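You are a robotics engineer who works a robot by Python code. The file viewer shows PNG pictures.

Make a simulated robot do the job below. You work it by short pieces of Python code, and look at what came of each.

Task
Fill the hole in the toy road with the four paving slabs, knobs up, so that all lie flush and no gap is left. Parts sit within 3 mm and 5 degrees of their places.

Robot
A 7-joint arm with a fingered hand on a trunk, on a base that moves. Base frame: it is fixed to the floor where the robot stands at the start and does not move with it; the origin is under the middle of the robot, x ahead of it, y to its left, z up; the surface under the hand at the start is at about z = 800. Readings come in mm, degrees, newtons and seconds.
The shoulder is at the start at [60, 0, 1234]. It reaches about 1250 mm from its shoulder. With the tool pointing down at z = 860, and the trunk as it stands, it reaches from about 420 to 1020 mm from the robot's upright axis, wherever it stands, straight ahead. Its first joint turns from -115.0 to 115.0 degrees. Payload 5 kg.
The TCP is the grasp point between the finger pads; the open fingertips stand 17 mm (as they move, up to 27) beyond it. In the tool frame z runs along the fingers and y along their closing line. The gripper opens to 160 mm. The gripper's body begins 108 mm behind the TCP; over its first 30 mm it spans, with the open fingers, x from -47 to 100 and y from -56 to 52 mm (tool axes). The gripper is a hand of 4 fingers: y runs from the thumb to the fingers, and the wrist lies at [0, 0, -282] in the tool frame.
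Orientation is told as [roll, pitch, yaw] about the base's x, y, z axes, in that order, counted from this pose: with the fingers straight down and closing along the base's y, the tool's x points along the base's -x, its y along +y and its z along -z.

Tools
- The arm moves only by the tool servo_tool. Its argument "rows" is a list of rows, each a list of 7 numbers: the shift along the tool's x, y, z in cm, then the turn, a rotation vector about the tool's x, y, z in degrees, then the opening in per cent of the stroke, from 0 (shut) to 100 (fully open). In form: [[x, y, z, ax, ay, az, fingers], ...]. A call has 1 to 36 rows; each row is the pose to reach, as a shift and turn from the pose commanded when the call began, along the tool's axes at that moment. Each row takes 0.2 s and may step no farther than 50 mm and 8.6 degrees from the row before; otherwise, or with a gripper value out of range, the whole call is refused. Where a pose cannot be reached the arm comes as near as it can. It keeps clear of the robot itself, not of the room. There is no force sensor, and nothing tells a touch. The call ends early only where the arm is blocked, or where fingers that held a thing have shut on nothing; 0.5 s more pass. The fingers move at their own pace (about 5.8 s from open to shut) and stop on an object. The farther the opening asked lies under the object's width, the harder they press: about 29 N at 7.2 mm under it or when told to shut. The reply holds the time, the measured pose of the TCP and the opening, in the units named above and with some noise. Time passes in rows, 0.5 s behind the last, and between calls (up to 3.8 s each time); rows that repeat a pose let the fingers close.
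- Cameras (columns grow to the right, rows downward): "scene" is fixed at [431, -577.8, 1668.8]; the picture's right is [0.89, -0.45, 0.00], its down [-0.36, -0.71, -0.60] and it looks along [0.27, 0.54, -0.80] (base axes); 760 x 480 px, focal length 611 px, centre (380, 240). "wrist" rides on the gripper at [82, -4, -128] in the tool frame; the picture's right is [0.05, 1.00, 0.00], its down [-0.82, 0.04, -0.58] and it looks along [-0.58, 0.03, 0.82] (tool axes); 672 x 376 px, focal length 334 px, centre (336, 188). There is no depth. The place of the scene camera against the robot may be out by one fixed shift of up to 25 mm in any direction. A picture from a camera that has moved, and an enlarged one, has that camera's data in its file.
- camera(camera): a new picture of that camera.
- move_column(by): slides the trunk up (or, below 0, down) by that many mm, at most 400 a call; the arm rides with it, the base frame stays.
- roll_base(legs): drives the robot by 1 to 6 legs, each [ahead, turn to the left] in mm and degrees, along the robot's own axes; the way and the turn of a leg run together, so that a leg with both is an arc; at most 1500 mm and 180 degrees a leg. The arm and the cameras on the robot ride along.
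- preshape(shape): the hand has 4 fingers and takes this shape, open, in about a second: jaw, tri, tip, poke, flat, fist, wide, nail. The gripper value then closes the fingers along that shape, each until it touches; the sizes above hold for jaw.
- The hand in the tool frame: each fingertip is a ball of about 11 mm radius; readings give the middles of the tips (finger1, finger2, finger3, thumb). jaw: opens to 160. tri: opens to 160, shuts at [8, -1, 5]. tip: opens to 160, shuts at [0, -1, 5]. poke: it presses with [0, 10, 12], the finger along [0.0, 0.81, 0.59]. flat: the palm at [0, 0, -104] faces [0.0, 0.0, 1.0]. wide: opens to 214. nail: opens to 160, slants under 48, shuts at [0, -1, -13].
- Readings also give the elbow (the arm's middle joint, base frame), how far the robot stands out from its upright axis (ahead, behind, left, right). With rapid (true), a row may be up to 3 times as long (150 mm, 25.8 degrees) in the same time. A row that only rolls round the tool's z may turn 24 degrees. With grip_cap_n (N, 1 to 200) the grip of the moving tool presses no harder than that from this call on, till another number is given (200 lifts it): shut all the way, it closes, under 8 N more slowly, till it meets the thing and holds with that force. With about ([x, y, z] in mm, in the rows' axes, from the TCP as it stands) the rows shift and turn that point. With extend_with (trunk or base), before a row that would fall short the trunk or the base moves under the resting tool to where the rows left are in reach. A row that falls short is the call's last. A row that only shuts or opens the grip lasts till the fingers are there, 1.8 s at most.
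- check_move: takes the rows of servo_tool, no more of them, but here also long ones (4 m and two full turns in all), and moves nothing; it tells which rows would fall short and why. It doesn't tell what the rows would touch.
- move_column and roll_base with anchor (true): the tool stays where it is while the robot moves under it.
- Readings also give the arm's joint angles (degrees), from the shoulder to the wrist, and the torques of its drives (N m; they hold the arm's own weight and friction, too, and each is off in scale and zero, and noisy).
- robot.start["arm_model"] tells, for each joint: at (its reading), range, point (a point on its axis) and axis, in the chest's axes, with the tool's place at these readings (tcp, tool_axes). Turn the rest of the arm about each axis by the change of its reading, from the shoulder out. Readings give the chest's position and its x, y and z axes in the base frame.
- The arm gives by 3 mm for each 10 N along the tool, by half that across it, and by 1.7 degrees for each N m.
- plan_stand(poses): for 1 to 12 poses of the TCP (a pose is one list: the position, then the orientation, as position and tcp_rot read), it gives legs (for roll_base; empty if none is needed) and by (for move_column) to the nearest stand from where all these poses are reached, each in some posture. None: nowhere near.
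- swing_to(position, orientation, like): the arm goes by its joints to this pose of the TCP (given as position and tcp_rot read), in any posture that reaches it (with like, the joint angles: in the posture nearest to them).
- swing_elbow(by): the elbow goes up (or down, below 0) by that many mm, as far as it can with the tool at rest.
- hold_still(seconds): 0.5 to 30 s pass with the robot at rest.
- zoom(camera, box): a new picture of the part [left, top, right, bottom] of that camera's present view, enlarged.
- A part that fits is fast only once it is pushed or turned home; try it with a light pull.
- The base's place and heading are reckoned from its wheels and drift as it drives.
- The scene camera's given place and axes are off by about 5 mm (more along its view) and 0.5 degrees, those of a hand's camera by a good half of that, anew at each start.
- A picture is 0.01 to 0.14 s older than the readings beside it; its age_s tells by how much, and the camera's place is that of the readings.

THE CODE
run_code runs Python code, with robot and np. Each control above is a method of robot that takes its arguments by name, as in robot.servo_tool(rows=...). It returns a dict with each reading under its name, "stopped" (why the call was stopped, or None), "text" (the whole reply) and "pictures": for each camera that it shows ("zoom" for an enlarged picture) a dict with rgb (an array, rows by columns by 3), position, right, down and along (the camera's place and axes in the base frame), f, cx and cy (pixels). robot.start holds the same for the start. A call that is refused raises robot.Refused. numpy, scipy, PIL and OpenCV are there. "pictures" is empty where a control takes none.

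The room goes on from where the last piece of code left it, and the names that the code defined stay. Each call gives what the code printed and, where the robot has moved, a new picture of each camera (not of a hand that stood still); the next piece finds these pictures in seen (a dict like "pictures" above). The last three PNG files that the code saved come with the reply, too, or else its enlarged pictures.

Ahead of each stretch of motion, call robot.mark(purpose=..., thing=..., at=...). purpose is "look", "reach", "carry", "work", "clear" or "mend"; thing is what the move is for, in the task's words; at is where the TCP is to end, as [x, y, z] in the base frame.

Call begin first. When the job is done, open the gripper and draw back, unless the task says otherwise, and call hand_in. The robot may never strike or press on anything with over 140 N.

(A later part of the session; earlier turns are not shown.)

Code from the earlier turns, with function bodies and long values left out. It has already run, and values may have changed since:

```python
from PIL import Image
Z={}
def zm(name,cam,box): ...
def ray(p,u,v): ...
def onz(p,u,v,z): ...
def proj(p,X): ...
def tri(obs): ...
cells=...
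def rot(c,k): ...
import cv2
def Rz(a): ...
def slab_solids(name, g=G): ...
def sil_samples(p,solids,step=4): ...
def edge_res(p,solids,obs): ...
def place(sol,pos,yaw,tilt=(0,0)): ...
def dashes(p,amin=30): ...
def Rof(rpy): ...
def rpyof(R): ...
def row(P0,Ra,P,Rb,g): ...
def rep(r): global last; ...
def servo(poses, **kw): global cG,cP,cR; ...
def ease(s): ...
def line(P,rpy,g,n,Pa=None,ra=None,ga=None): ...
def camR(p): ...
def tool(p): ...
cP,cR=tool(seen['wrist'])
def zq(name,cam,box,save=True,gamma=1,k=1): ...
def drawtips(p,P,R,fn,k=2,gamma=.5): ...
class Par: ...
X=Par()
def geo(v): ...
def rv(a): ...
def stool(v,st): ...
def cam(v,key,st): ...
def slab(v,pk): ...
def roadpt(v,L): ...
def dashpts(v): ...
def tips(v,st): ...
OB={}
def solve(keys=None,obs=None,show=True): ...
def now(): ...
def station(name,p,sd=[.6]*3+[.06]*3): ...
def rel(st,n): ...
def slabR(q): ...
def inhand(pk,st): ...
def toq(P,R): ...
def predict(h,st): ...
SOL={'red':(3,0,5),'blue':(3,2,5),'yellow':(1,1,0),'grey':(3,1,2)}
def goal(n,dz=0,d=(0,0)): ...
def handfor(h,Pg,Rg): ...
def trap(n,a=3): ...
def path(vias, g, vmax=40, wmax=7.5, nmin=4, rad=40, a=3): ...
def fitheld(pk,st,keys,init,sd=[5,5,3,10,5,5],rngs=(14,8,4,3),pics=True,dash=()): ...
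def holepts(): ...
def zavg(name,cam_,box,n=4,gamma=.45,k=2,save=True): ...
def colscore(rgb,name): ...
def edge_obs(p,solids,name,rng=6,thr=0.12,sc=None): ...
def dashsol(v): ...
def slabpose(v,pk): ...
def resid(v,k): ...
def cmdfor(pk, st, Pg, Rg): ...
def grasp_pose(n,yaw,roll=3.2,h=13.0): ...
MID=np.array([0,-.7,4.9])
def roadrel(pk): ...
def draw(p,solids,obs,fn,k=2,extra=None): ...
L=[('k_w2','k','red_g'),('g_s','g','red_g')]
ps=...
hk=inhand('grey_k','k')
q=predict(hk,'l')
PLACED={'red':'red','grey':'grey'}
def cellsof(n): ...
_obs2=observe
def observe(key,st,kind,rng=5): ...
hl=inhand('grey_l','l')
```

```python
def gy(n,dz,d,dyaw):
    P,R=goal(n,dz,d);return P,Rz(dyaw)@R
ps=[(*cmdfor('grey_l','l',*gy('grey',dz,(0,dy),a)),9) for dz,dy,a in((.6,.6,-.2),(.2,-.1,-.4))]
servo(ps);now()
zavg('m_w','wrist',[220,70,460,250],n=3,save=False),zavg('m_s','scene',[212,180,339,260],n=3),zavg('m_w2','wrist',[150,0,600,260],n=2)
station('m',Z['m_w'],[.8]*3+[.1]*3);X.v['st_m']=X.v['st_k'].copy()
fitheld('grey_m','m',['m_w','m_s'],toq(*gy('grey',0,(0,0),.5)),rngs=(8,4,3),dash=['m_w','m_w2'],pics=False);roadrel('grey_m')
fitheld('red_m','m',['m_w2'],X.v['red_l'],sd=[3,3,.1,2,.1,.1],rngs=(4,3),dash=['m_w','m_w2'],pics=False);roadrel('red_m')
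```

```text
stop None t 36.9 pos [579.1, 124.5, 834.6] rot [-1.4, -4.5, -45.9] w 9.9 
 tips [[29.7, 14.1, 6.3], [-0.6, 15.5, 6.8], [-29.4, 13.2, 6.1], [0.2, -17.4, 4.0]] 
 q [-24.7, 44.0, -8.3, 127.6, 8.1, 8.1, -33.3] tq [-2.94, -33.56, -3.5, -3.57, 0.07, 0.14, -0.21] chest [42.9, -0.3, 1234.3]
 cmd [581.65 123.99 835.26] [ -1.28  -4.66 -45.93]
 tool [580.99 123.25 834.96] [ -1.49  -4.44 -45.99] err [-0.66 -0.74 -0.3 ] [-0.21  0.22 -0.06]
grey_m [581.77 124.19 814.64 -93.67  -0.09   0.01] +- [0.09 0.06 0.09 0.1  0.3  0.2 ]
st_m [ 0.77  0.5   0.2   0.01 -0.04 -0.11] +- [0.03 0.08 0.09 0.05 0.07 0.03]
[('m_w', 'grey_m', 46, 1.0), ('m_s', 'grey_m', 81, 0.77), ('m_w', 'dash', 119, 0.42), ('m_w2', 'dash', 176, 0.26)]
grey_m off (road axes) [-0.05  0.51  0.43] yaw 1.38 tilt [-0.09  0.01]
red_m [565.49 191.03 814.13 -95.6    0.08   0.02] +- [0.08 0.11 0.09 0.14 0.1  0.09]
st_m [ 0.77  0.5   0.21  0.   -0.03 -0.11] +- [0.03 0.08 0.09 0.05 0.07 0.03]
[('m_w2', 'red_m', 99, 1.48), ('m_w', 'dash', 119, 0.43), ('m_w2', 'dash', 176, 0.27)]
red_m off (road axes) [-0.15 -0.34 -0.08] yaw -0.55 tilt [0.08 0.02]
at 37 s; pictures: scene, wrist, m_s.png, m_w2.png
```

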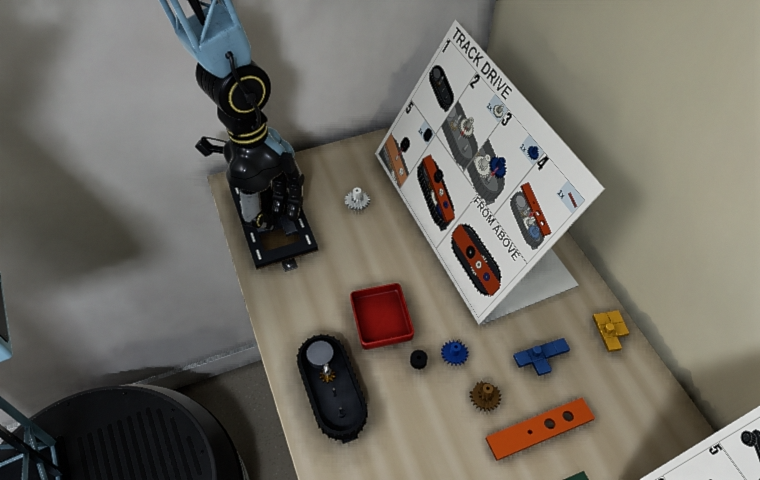

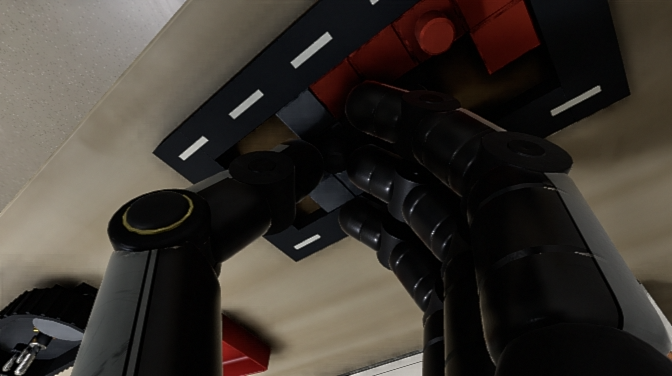

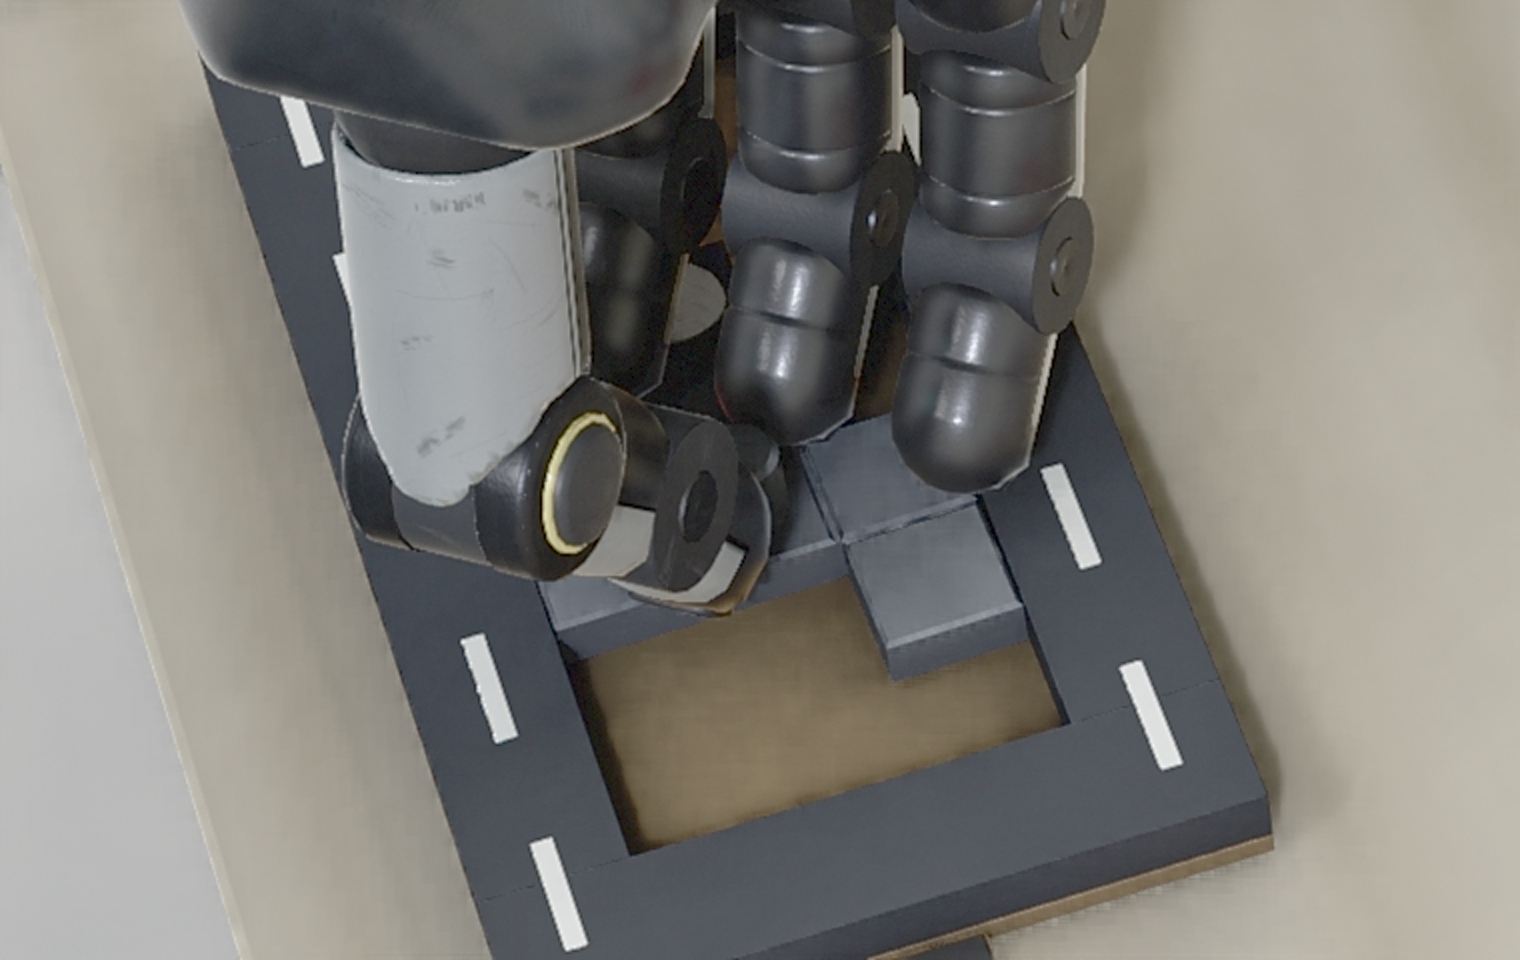

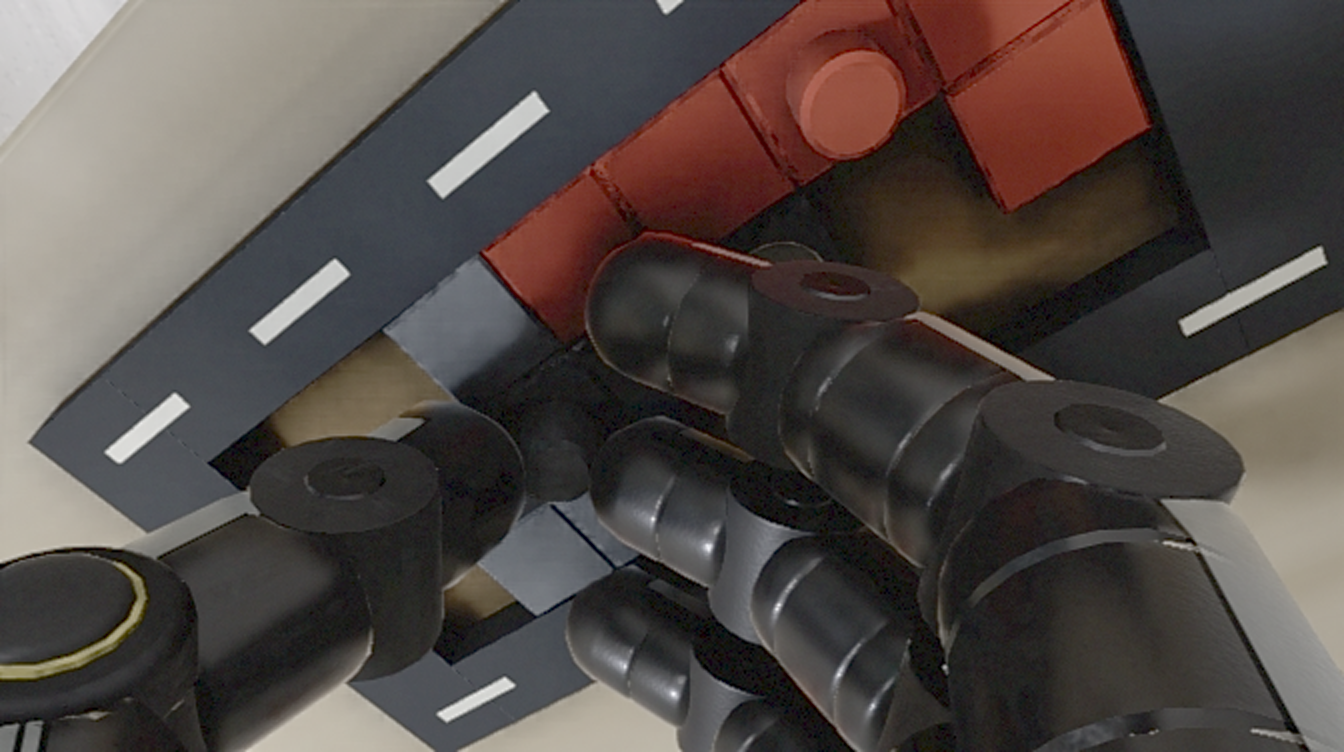

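```python
robot.mark(purpose='mend',thing='grey paving slab',at=[581,124,832])
q=X.v['grey_m'];P,R=stool(X.v,'m')
Rg=Rof([3.2,0,-43]);Pg=np.array([q[0],q[1],814.4+12.7])-Rg@MID;Pc=cP+Pg-P;print(Pg,Pc)
servo(line(Pc,[3.2,0,-43],18,3)+[(Pc,Rg,5),(Pc,Rg,5)],grip_cap_n=15);now()
zavg('n_w','wrist',[220,70,460,250],n=3),zavg('n_s','scene',[212,180,339,260],n=3),zavg('n_w2','wrist',[150,0,600,260],n=2,save=False)
station('n',Z['n_w'],[.8]*3+[.1]*3);X.v['st_n']=X.v['st_k'].copy()
fitheld('grey_n','n',['n_w','n_s'],toq(*gy('grey',0,(0,0),.5)),rngs=(8,4,3),dash=['n_w','n_w2'],pics=False);roadrel('grey_n')
hn=inhand('grey_n','n');print('tips in slab frame\n',(np.array(last['fingertips'])-hn[0])@hn[1])
```

```text
[582.06 124.5  832.03] [582.09 124.06 832.06]
stop None t 39.4 pos [580.5, 122.9, 831.9] rot [3.3, 0.2, -42.8] w 10.0 
 tips [[29.6, 7.9, 4.7], [-0.1, 15.2, 6.0], [-30.2, 8.3, 4.6], [0.6, -16.0, 3.3]] 
 q [-11.7, 43.8, 2.0, 128.6, 5.4, 5.0, -39.4] tq [-4.0, -34.26, 0.03, -4.48, 0.26, -0.4, -0.12] chest [42.8, -0.5, 1234.3]
 cmd [582.09 124.06 832.06] [  3.2   0.  -43. ]
 tool [581.92 123.13 832.38] [  3.11   0.17 -42.92] err [-0.17 -0.93  0.32] [-0.09  0.17  0.08]
grey_n [582.75 124.11 815.21 -95.77   0.48  -0.32] +- [0.09 0.06 0.1  0.1  0.31 0.27]
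st_n [ 0.79 -0.3  -0.25 -0.07 -0.03 -0.08] +- [0.03 0.07 0.11 0.06 0.08 0.03]
[('n_w', 'grey_n', 33, 0.59), ('n_s', 'grey_n', 74, 1.22), ('n_w', 'dash', 84, 0.49), ('n_w2', 'dash', 174, 0.34)]
grey_n off (road axes) [0.93 0.52 1.01] yaw -0.72 tilt [ 0.48 -0.32]
tips in slab frame
 [[-23.59 -18.83  12.32]
 [-11.51   9.28  11.34]
 [ 12.22  29.06  12.42]
 [ 13.   -10.18  12.63]]
at 39 s; pictures: scene, wrist, n_w.png, n_s.png
```

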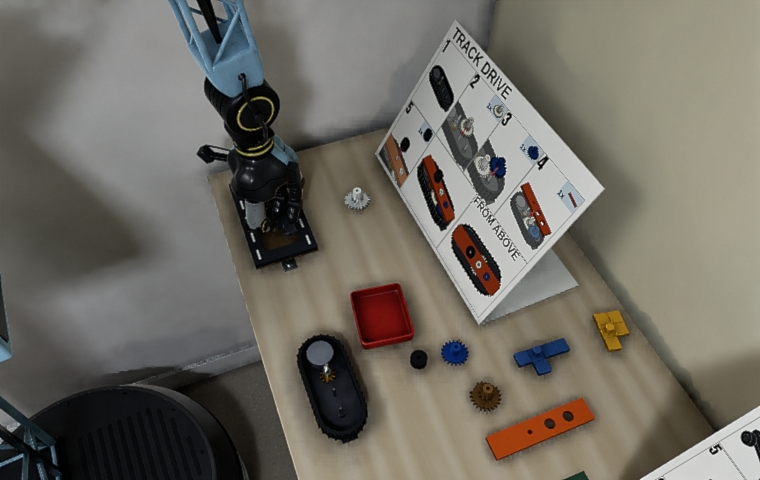

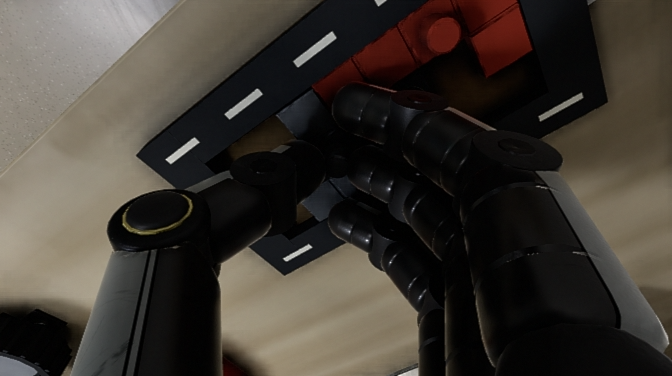

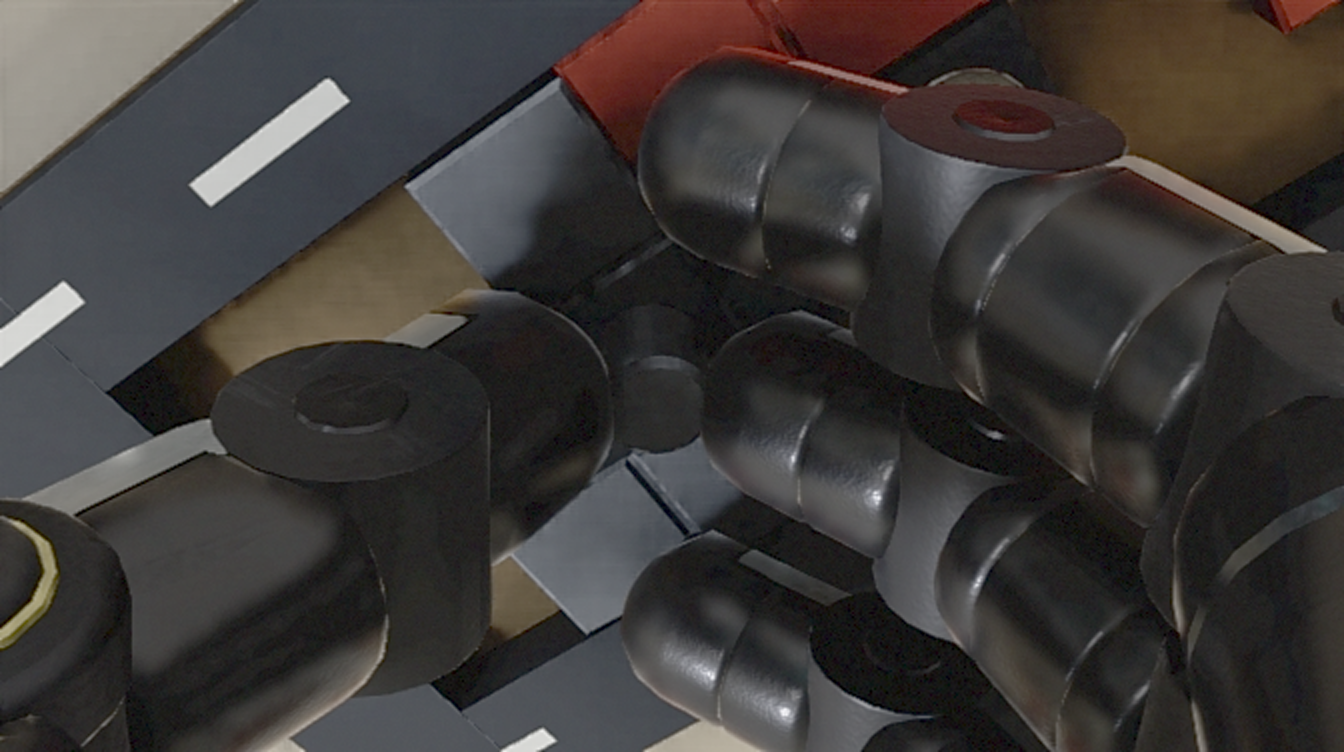

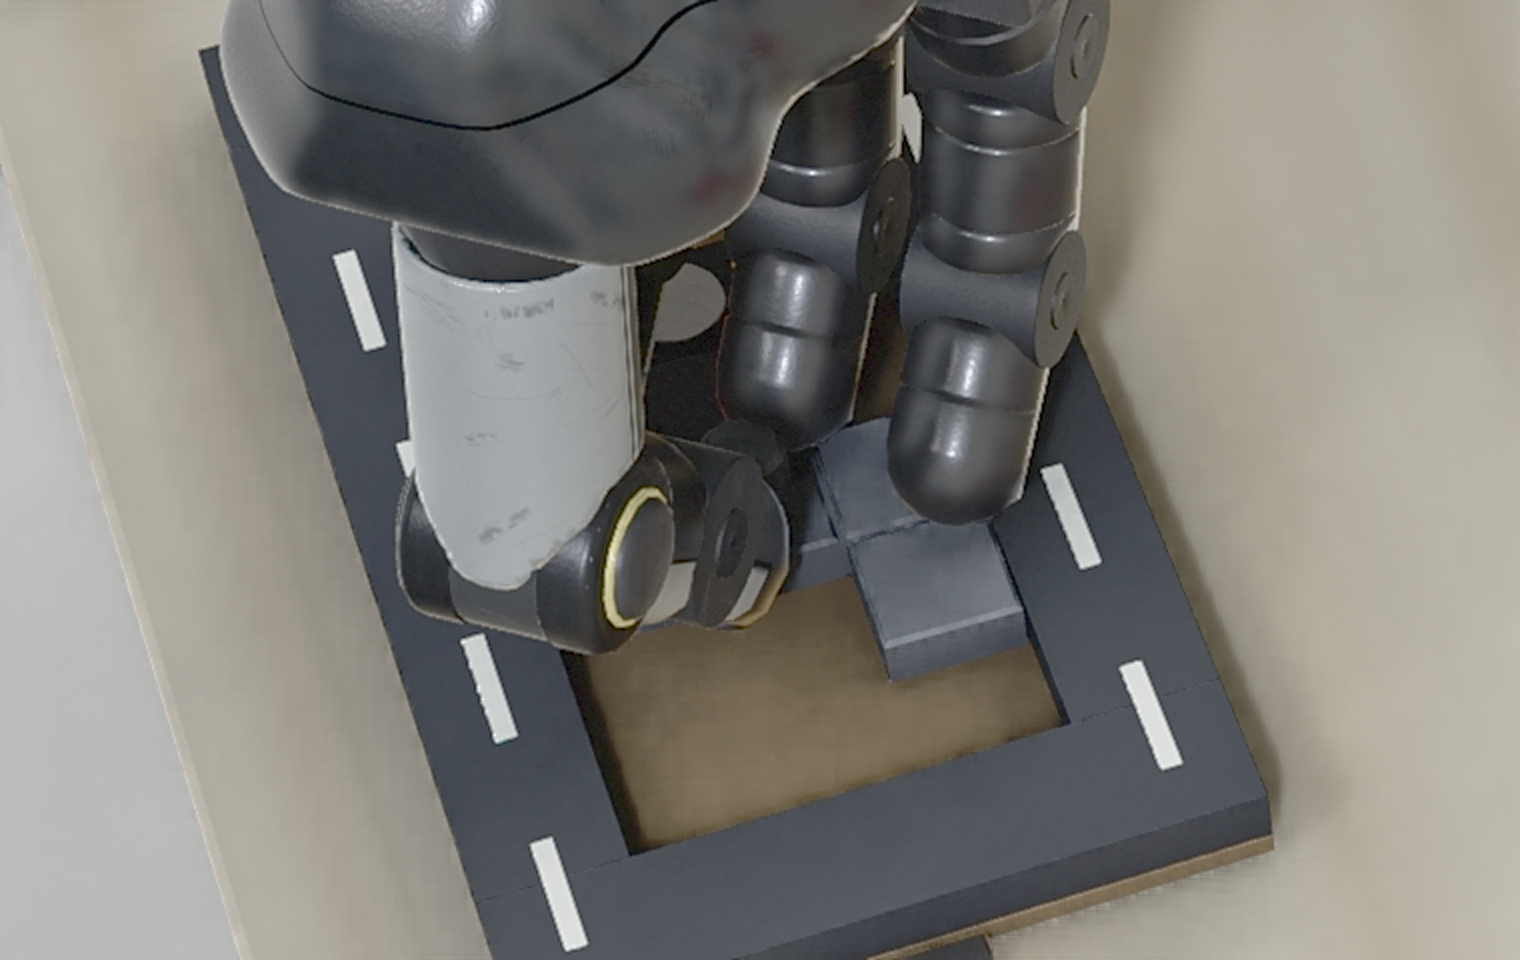

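```python
P1=cP+Rz(-5)@[-1.2,-.3,0];R1=Rz(.7)@cR
servo([(P1,R1,5),(P1,R1,5),(P1,R1,24)]);now()
zavg('o_w','wrist',[220,70,460,250],n=3),zavg('o_s','scene',[212,180,339,260],n=3),zavg('o_w2','wrist',[150,0,600,260],n=2)
station('o',Z['o_w'],[.8]*3+[.1]*3);X.v['st_o']=X.v['st_k'].copy()
fitheld('grey_o','o',['o_w','o_s'],toq(*gy('grey',.3,(0,0),0)),sd=[3,3,.15,3,.2,.2],rngs=(8,4,3),dash=['o_w','o_w2'],pics=False);roadrel('grey_o')
fitheld('red_o','o',['o_w2'],X.v['red_l'],sd=[3,3,.1,2,.1,.1],rngs=(6,4,3),dash=['o_w','o_w2'],pics=False);roadrel('red_o')
```

```text
stop None t 41.1 pos [579.8, 123.7, 831.5] rot [3.2, 0.1, -42.5] w 24.5 
 tips [[30.7, 20.8, 6.3], [-0.2, 22.8, 5.9], [-30.6, 21.2, 5.8], [0.7, -25.4, 3.9]] 
 q [-11.8, 43.8, 2.0, 128.6, 5.2, 5.0, -39.6] tq [-2.6, -33.59, -2.52, -4.09, 0.12, 0.37, -0.22] chest [42.9, -0.3, 1234.3]
 cmd [580.87 123.87 832.06] [  3.2   0.  -42.3]
 tool [580.21 123.61 831.23] [  3.08   0.13 -42.35] err [-0.66 -0.26 -0.83] [-0.12  0.13 -0.05]
grey_o [582.55 124.35 814.64 -95.13   0.12  -0.06] +- [0.07 0.05 0.07 0.09 0.13 0.16]
st_o [ 1.29  1.12  0.02 -0.03 -0.06  0.02] +- [0.03 0.06 0.1  0.06 0.07 0.03]
[('o_w', 'grey_o', 86, 0.92), ('o_s', 'grey_o', 65, 1.37), ('o_w', 'dash', 99, 0.26), ('o_w2', 'dash', 189, 0.2)]
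grey_o off (road axes) [0.71 0.74 0.44] yaw -0.08 tilt [ 0.12 -0.06]
red_o [565.44 192.03 814.15 -95.57   0.08   0.01] +- [0.08 0.09 0.09 0.11 0.1  0.09]
st_o [ 1.29  1.08  0.   -0.03 -0.05  0.01] +- [0.03 0.06 0.09 0.05 0.07 0.03]
[('o_w2', 'red_o', 100, 0.83), ('o_w', 'dash', 98, 0.22), ('o_w2', 'dash', 190, 0.19)]
red_o off (road axes) [-0.29  0.64 -0.05] yaw -0.52 tilt [0.08 0.01]
at 41 s; pictures: scene, wrist, o_w.png, o_s.png, o_w2.png
```

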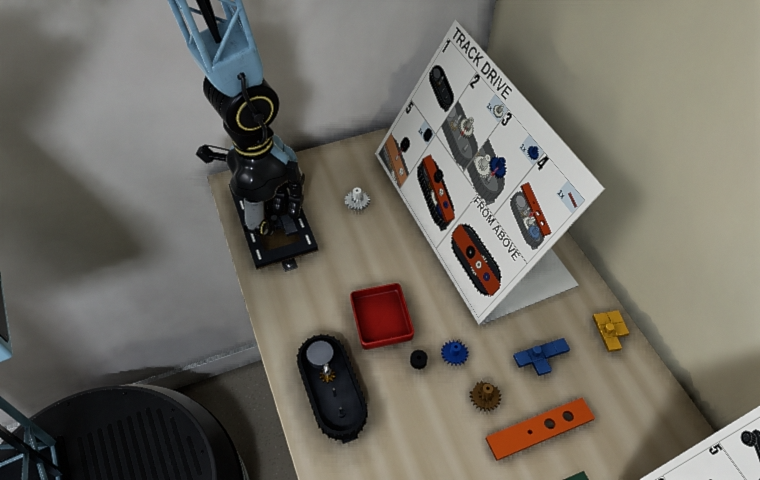

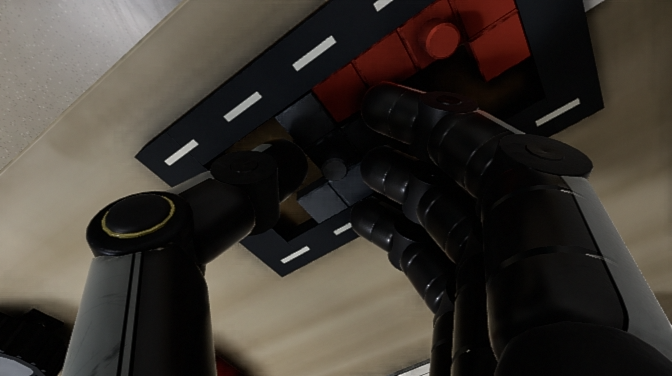

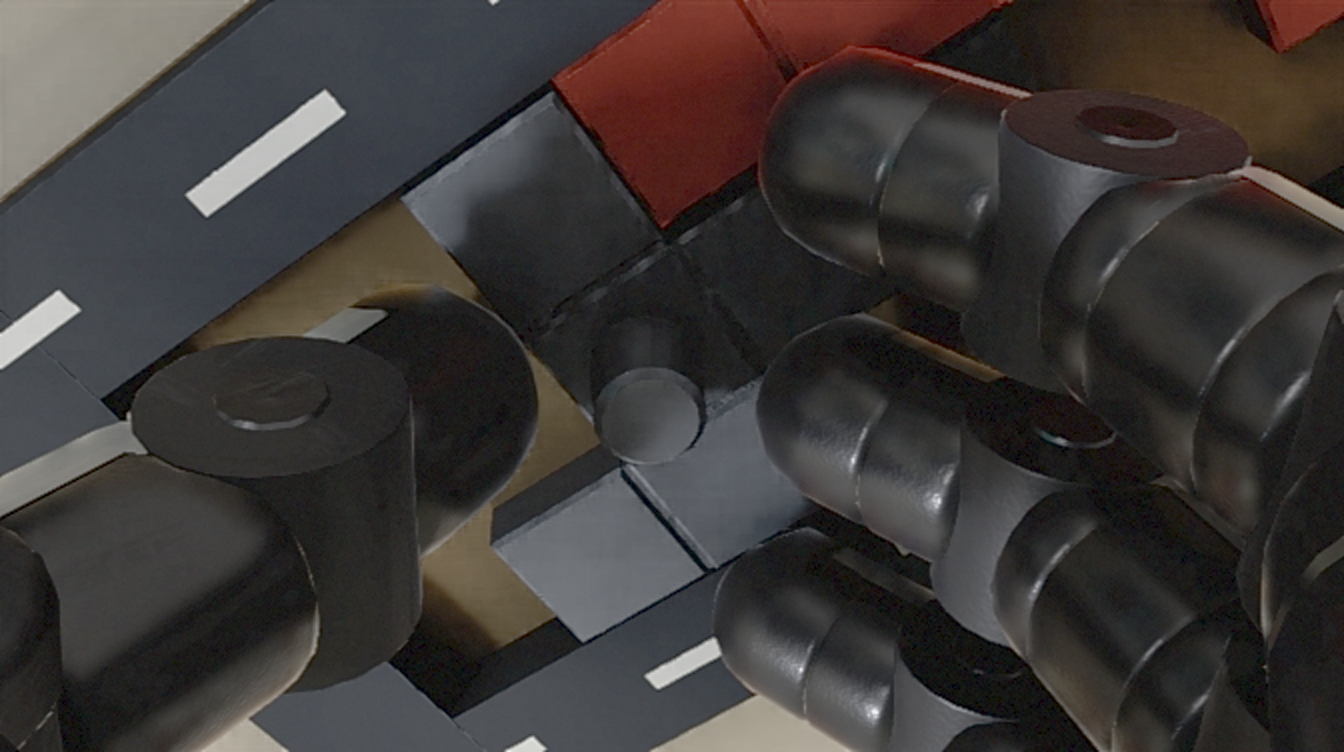

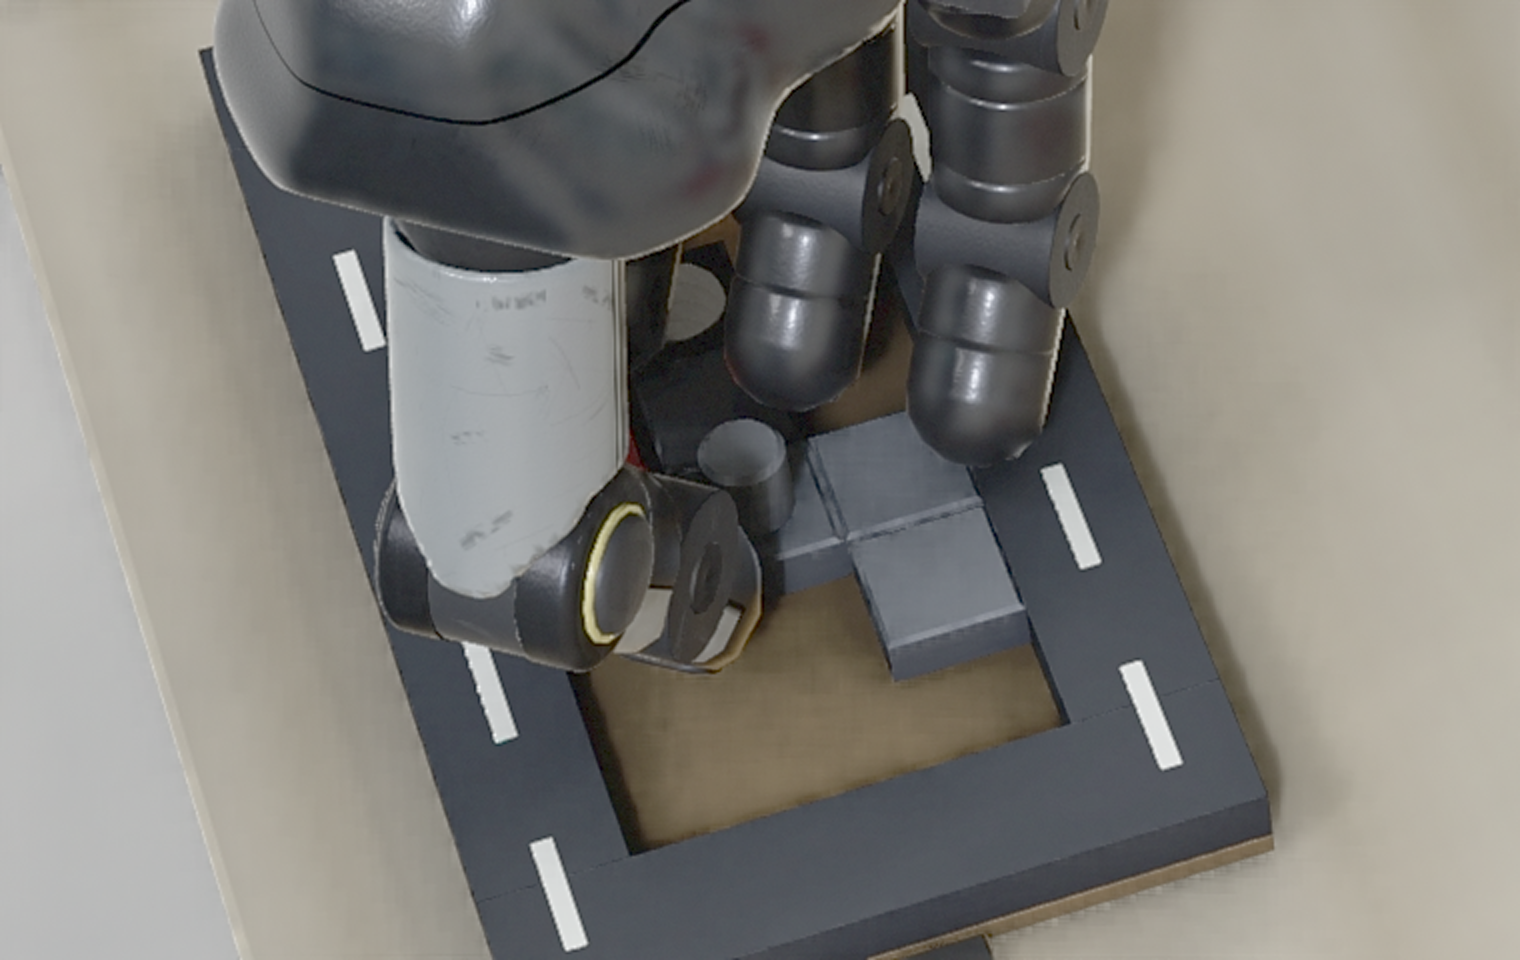

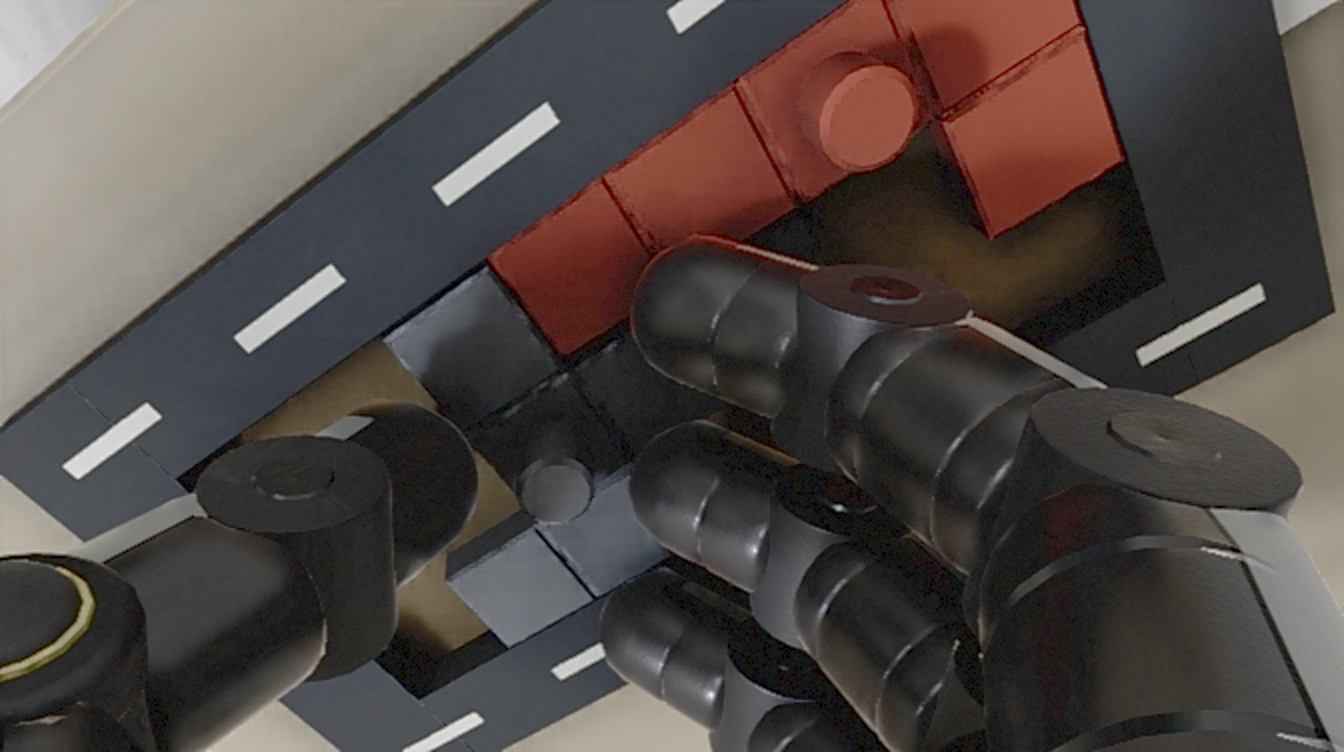

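```python
robot.mark(purpose='work',thing='grey paving slab',at=[576,119,833])
ty=cR[:,1].copy();ty[2]=0;ty/=np.linalg.norm(ty)
P0_=cP+[0,0,1.3]
servo([(P0_-ty*1,cR,24),(P0_-ty*4.5,cR,24),(P0_-ty*6.3,cR,24),(P0_-ty*7.1,cR,24)]);now()
zavg('p_w','wrist',[220,70,460,250],n=3),zavg('p_s','scene',[212,180,339,260],n=3),zavg('p_w2','wrist',[150,0,600,260],n=2,save=False)
station('p',Z['p_w'],[.8]*3+[.1]*3);X.v['st_p']=X.v['st_o'].copy()
fitheld('grey_p','p',['p_w','p_s'],toq(*gy('grey',.3,(0,0),0)),sd=[3,3,.15,3,.2,.2],rngs=(8,4,3),dash=['p_w','p_w2'],pics=False);roadrel('grey_p')
fitheld('red_p','p',['p_w2'],X.v['red_o'],sd=[3,3,.1,2,.1,.1],rngs=(6,4,3),dash=['p_w','p_w2'],pics=False);roadrel('red_p')
```

```text
stop None t 42.0 pos [574.2, 118.4, 832.0] rot [3.2, 0.1, -42.5] w 24.4 
 tips [[29.7, 21.8, 6.5], [-0.3, 21.8, 6.0], [-30.4, 22.2, 6.0], [0.7, -25.4, 3.9]] 
 q [-11.2, 43.5, 2.2, 129.5, 5.0, 4.5, -39.9] tq [-1.91, -34.4, -2.71, -3.32, 0.11, 0.18, -0.26] chest [42.9, -0.4, 1234.3]
 cmd [576.09 118.62 833.36] [  3.2   0.  -42.3]
 tool [576.25 118.59 832.58] [  3.11   0.24 -42.38] err [ 0.16 -0.02 -0.78] [-0.09  0.24 -0.08]
grey_p [581.27 123.19 814.57 -94.62   0.05  -0.26] +- [0.08 0.05 0.07 0.11 0.15 0.16]
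st_p [ 1.44  1.64 -0.09 -0.07 -0.05  0.03] +- [0.03 0.07 0.1  0.06 0.07 0.03]
[('p_w', 'grey_p', 85, 1.17), ('p_s', 'grey_p', 71, 1.42), ('p_w', 'dash', 113, 0.36), ('p_w2', 'dash', 185, 0.2)]
grey_p off (road axes) [-0.46 -0.53  0.37] yaw 0.43 tilt [ 0.05 -0.26]
red_p [565.51 192.14 814.14 -95.63   0.09   0.01] +- [0.08 0.09 0.09 0.12 0.1  0.09]
st_p [ 1.44  1.6  -0.11 -0.06 -0.03  0.02] +- [0.03 0.07 0.09 0.05 0.07 0.03]
[('p_w2', 'red_p', 94, 0.69), ('p_w', 'dash', 114, 0.44), ('p_w2', 'dash', 185, 0.18)]
red_p off (road axes) [-0.23  0.76 -0.06] yaw -0.58 tilt [0.09 0.01]
at 42 s; pictures: scene, wrist, p_w.png, p_s.png
```

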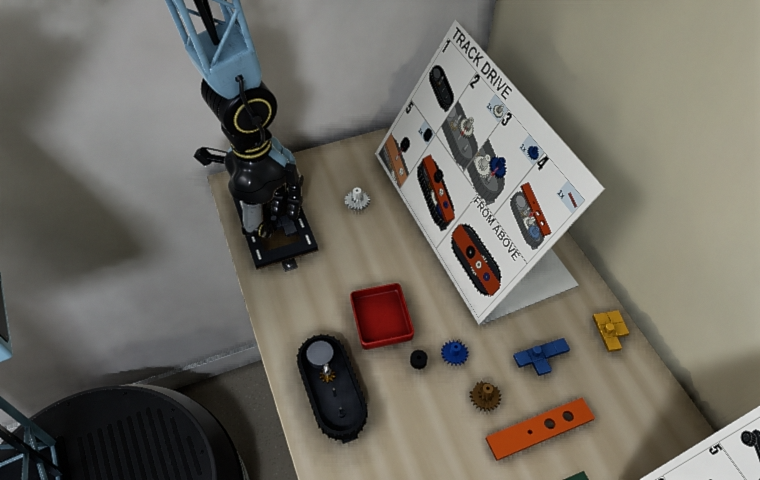

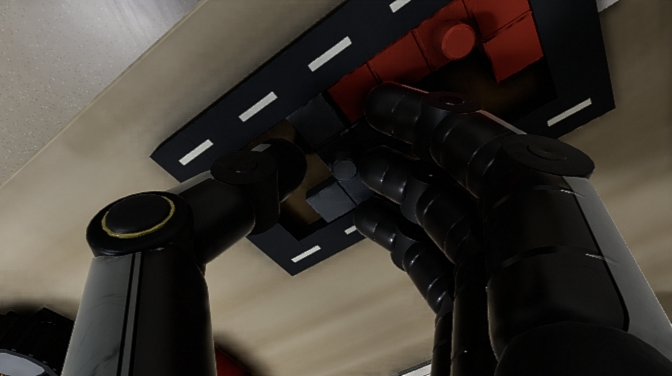

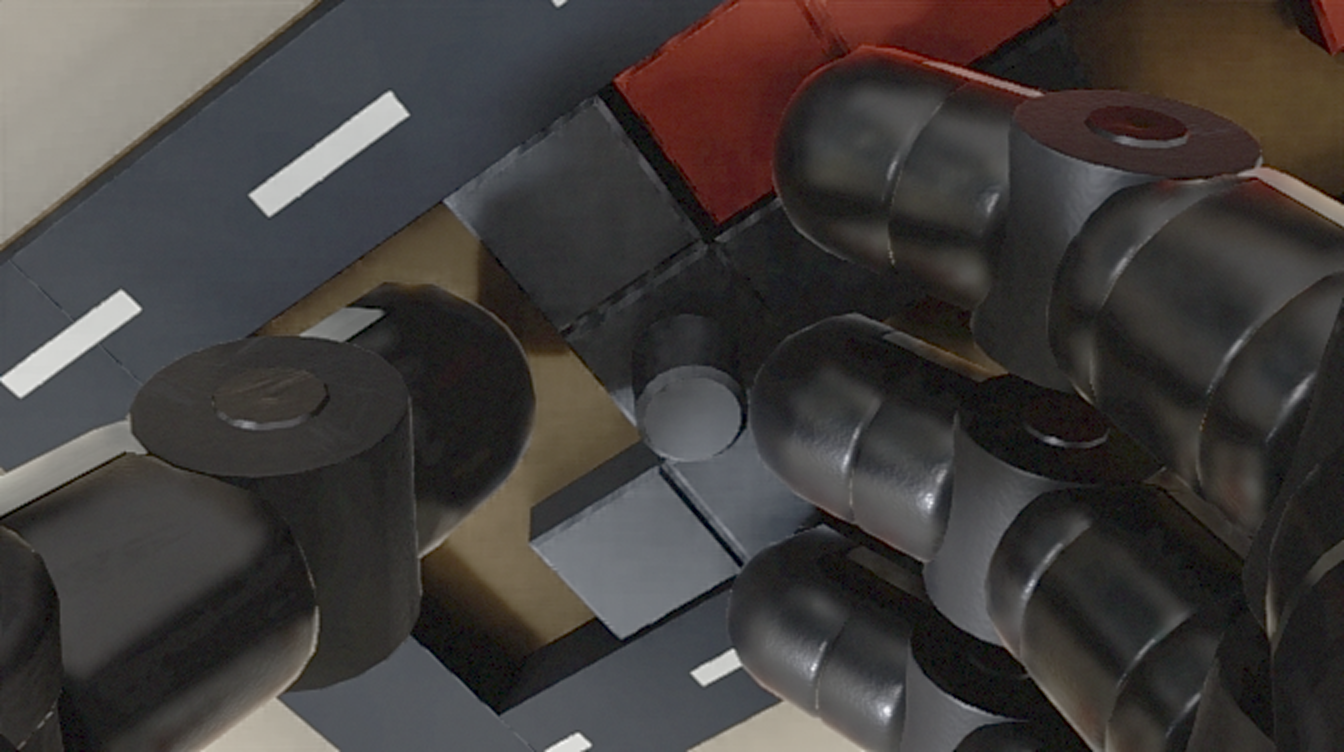

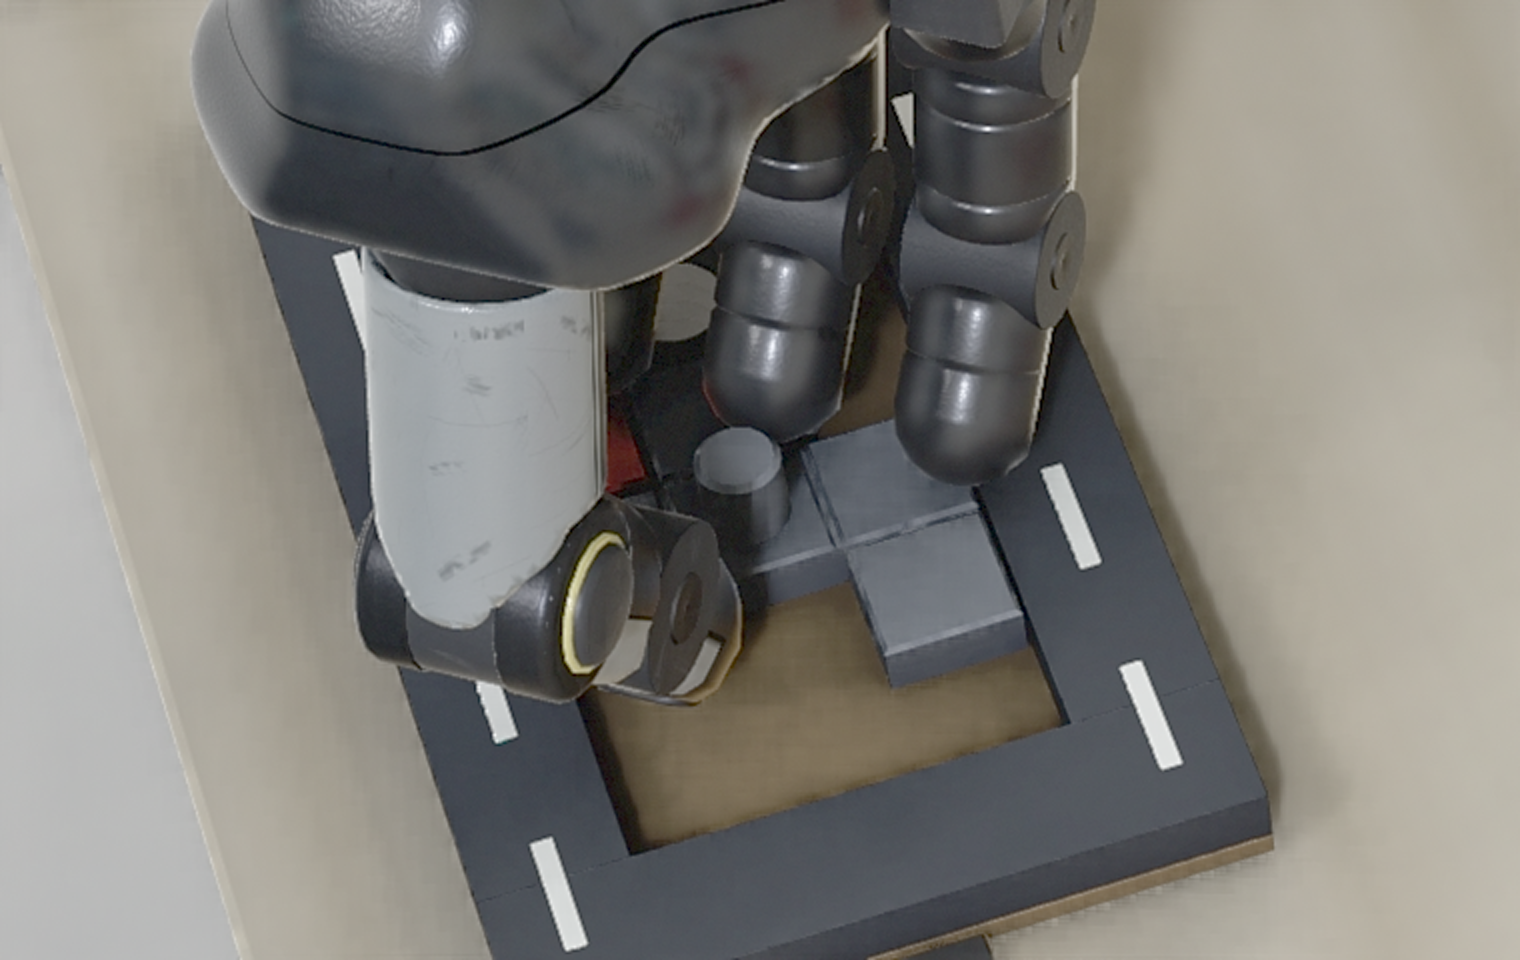

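```python
c=cam(X.v,'sign','0')
BL=onz(c,213,209,803);BR=onz(c,364,457,803);ew=(BL-BR)/np.linalg.norm(BL-BR)
o,d=ray(c,546,259);TR=o+d*((BR-o)@ew)/(d@ew);TL=onz(c,331,15,TR[2]);print(BL,BR,TR,TL)
eh=(TR-BR)/np.linalg.norm(TR-BR)
HS=[([x,y,z],r) for x in(-30,0,30) for y,z,r in[(22,6,12),(40,-12,14),(62,-45,15),(40,-105,15)]]+[([0,-24,4],15),([0,-35,-22,],15),([0,-64,-50],18),([0,-40,-105],18),([88,-4,-132],19),([60,-4,-145],12),([0,0,-140],62),([-55,0,-155],22),([0,0,-200],40),([0,0,-240],45),([0,0,-282],60)]
HC=np.array([h[0] for h in HS],float);HR=np.array([h[1] for h in HS])
def clear(ps):
    out=[]
    for P,R,g in ps:
        C=HC@R.T+P-BR;a=np.clip(C@ew,0,np.linalg.norm(BL-BR));b=np.clip(C@eh,0,np.linalg.norm(TR-BR))
        d=np.linalg.norm(C-a[:,None]*ew-b[:,None]*eh,axis=1)-HR;out.append((int(d.min()),int(d.argmin())))
    return out
def check(ps): 
    t=robot.check_move(rows=[[float(x) for x in row(cP,cR,P,R,g/1.6)] for P,R,g in ps])['text'];print(t.split('\n')[0])
for yb in(-150,-155,-165):
    Pg,Rg=grasp_pose('blue',yb,4.5,12.3);print(yb,Pg,clear([(Pg,Rg,0),(Pg+[0,0,20],Rg,0),(Pg+[0,0,45],Rg,0)]))
    Pp=goal('blue',18)[0]
    check([(cP+[0,0,60],cR,24),(np.array([700,-200,900]),Rof([4,0,-110]),24),(Pg+[0,0,20],Rg,24),(Pg,Rg,24),(Pg+[0,0,40],Rg,24),(np.array([680,-200,890]),Rof([4,0,yb-30]),24),(Pp+[0,0,30],Rof([4.5,0,yb-87.5]),24),(Pp,Rof([4.5,0,yb-87.5]),24),(Pp,Rof([8,0,yb-94]),24)])
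for yy in(-62,-70,-80):
    Pg,Rg=grasp_pose('yellow',yy,4.5,12.3);print(yy,Pg,clear([(Pg,Rg,0),(Pg+[0,0,20],Rg,0),(Pg+[0,0,45],Rg,0)]))
```

```text
[824.48 209.45 803.  ] [ 804.99 -209.71  803.  ] [ 956.18 -216.74 1063.58] [ 975.23  200.21 1063.58]
-150 [ 853.63 -296.17  828.24] [(15, 16), (9, 16), (5, 16)]
every row is in reach
-155 [ 853.6  -296.18  828.24] [(11, 14), (16, 16), (12, 16)]
every row is in reach
-165 [ 853.55 -296.2   828.24] [(3, 14), (8, 14), (17, 14)]
every row is in reach
-62 [ 979.06 -313.52  828.24] [(18, 16), (12, 16), (8, 16)]
-70 [ 979.07 -313.56  828.24] [(21, 16), (13, 16), (4, 16)]
-80 [ 979.09 -313.61  828.24] [(29, 16), (20, 16), (8, 16)]
at 42 s; pictures: scene, wrist
```

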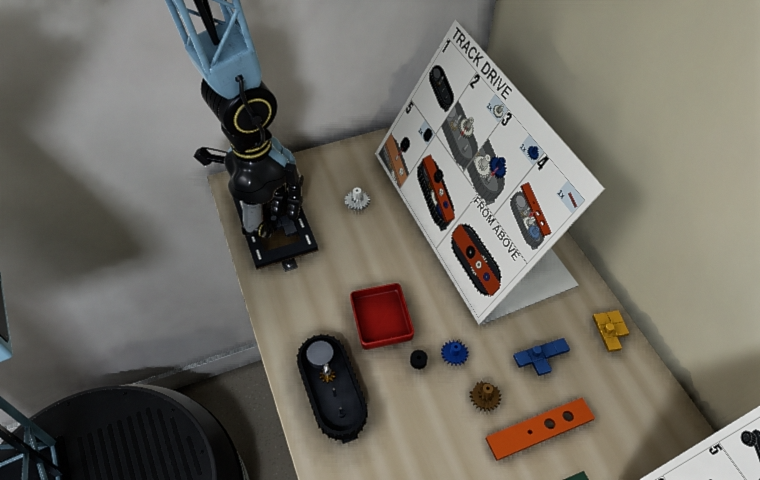

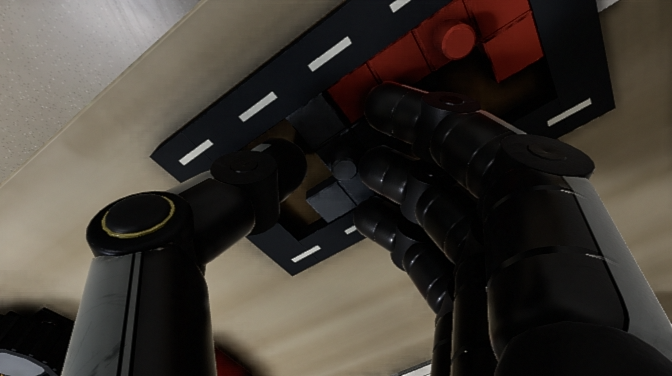

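```python
def drawhand(key,st,fn,k=1):
    c=cam(X.v,key,st);P,R=stool(X.v,st)
    im=cv2.resize(((c['rgb']/255.)**.6*255).astype(np.uint8),None,fx=k,fy=k,interpolation=cv2.INTER_CUBIC)
    for i,(C,r) in enumerate(zip(HC@R.T+P,HR)):
        q=proj(c,C)[0]*k;cv2.circle(im,tuple(np.int32(q)),int(k*r*c['f']/((C-c['position'])@c['along'])),(0,255,0) if i>=12 else (255,255,0),1)
    Image.fromarray(im).save(fn)
zq('p_h','scene',[170,50,340,260],False)
drawhand('b_s','b','m1.png');drawhand('hand1','0','m2.png');drawhand('p_h','p','m3.png',2)
```

```text
at 42 s; pictures: m1.png, m2.png, m3.png
```

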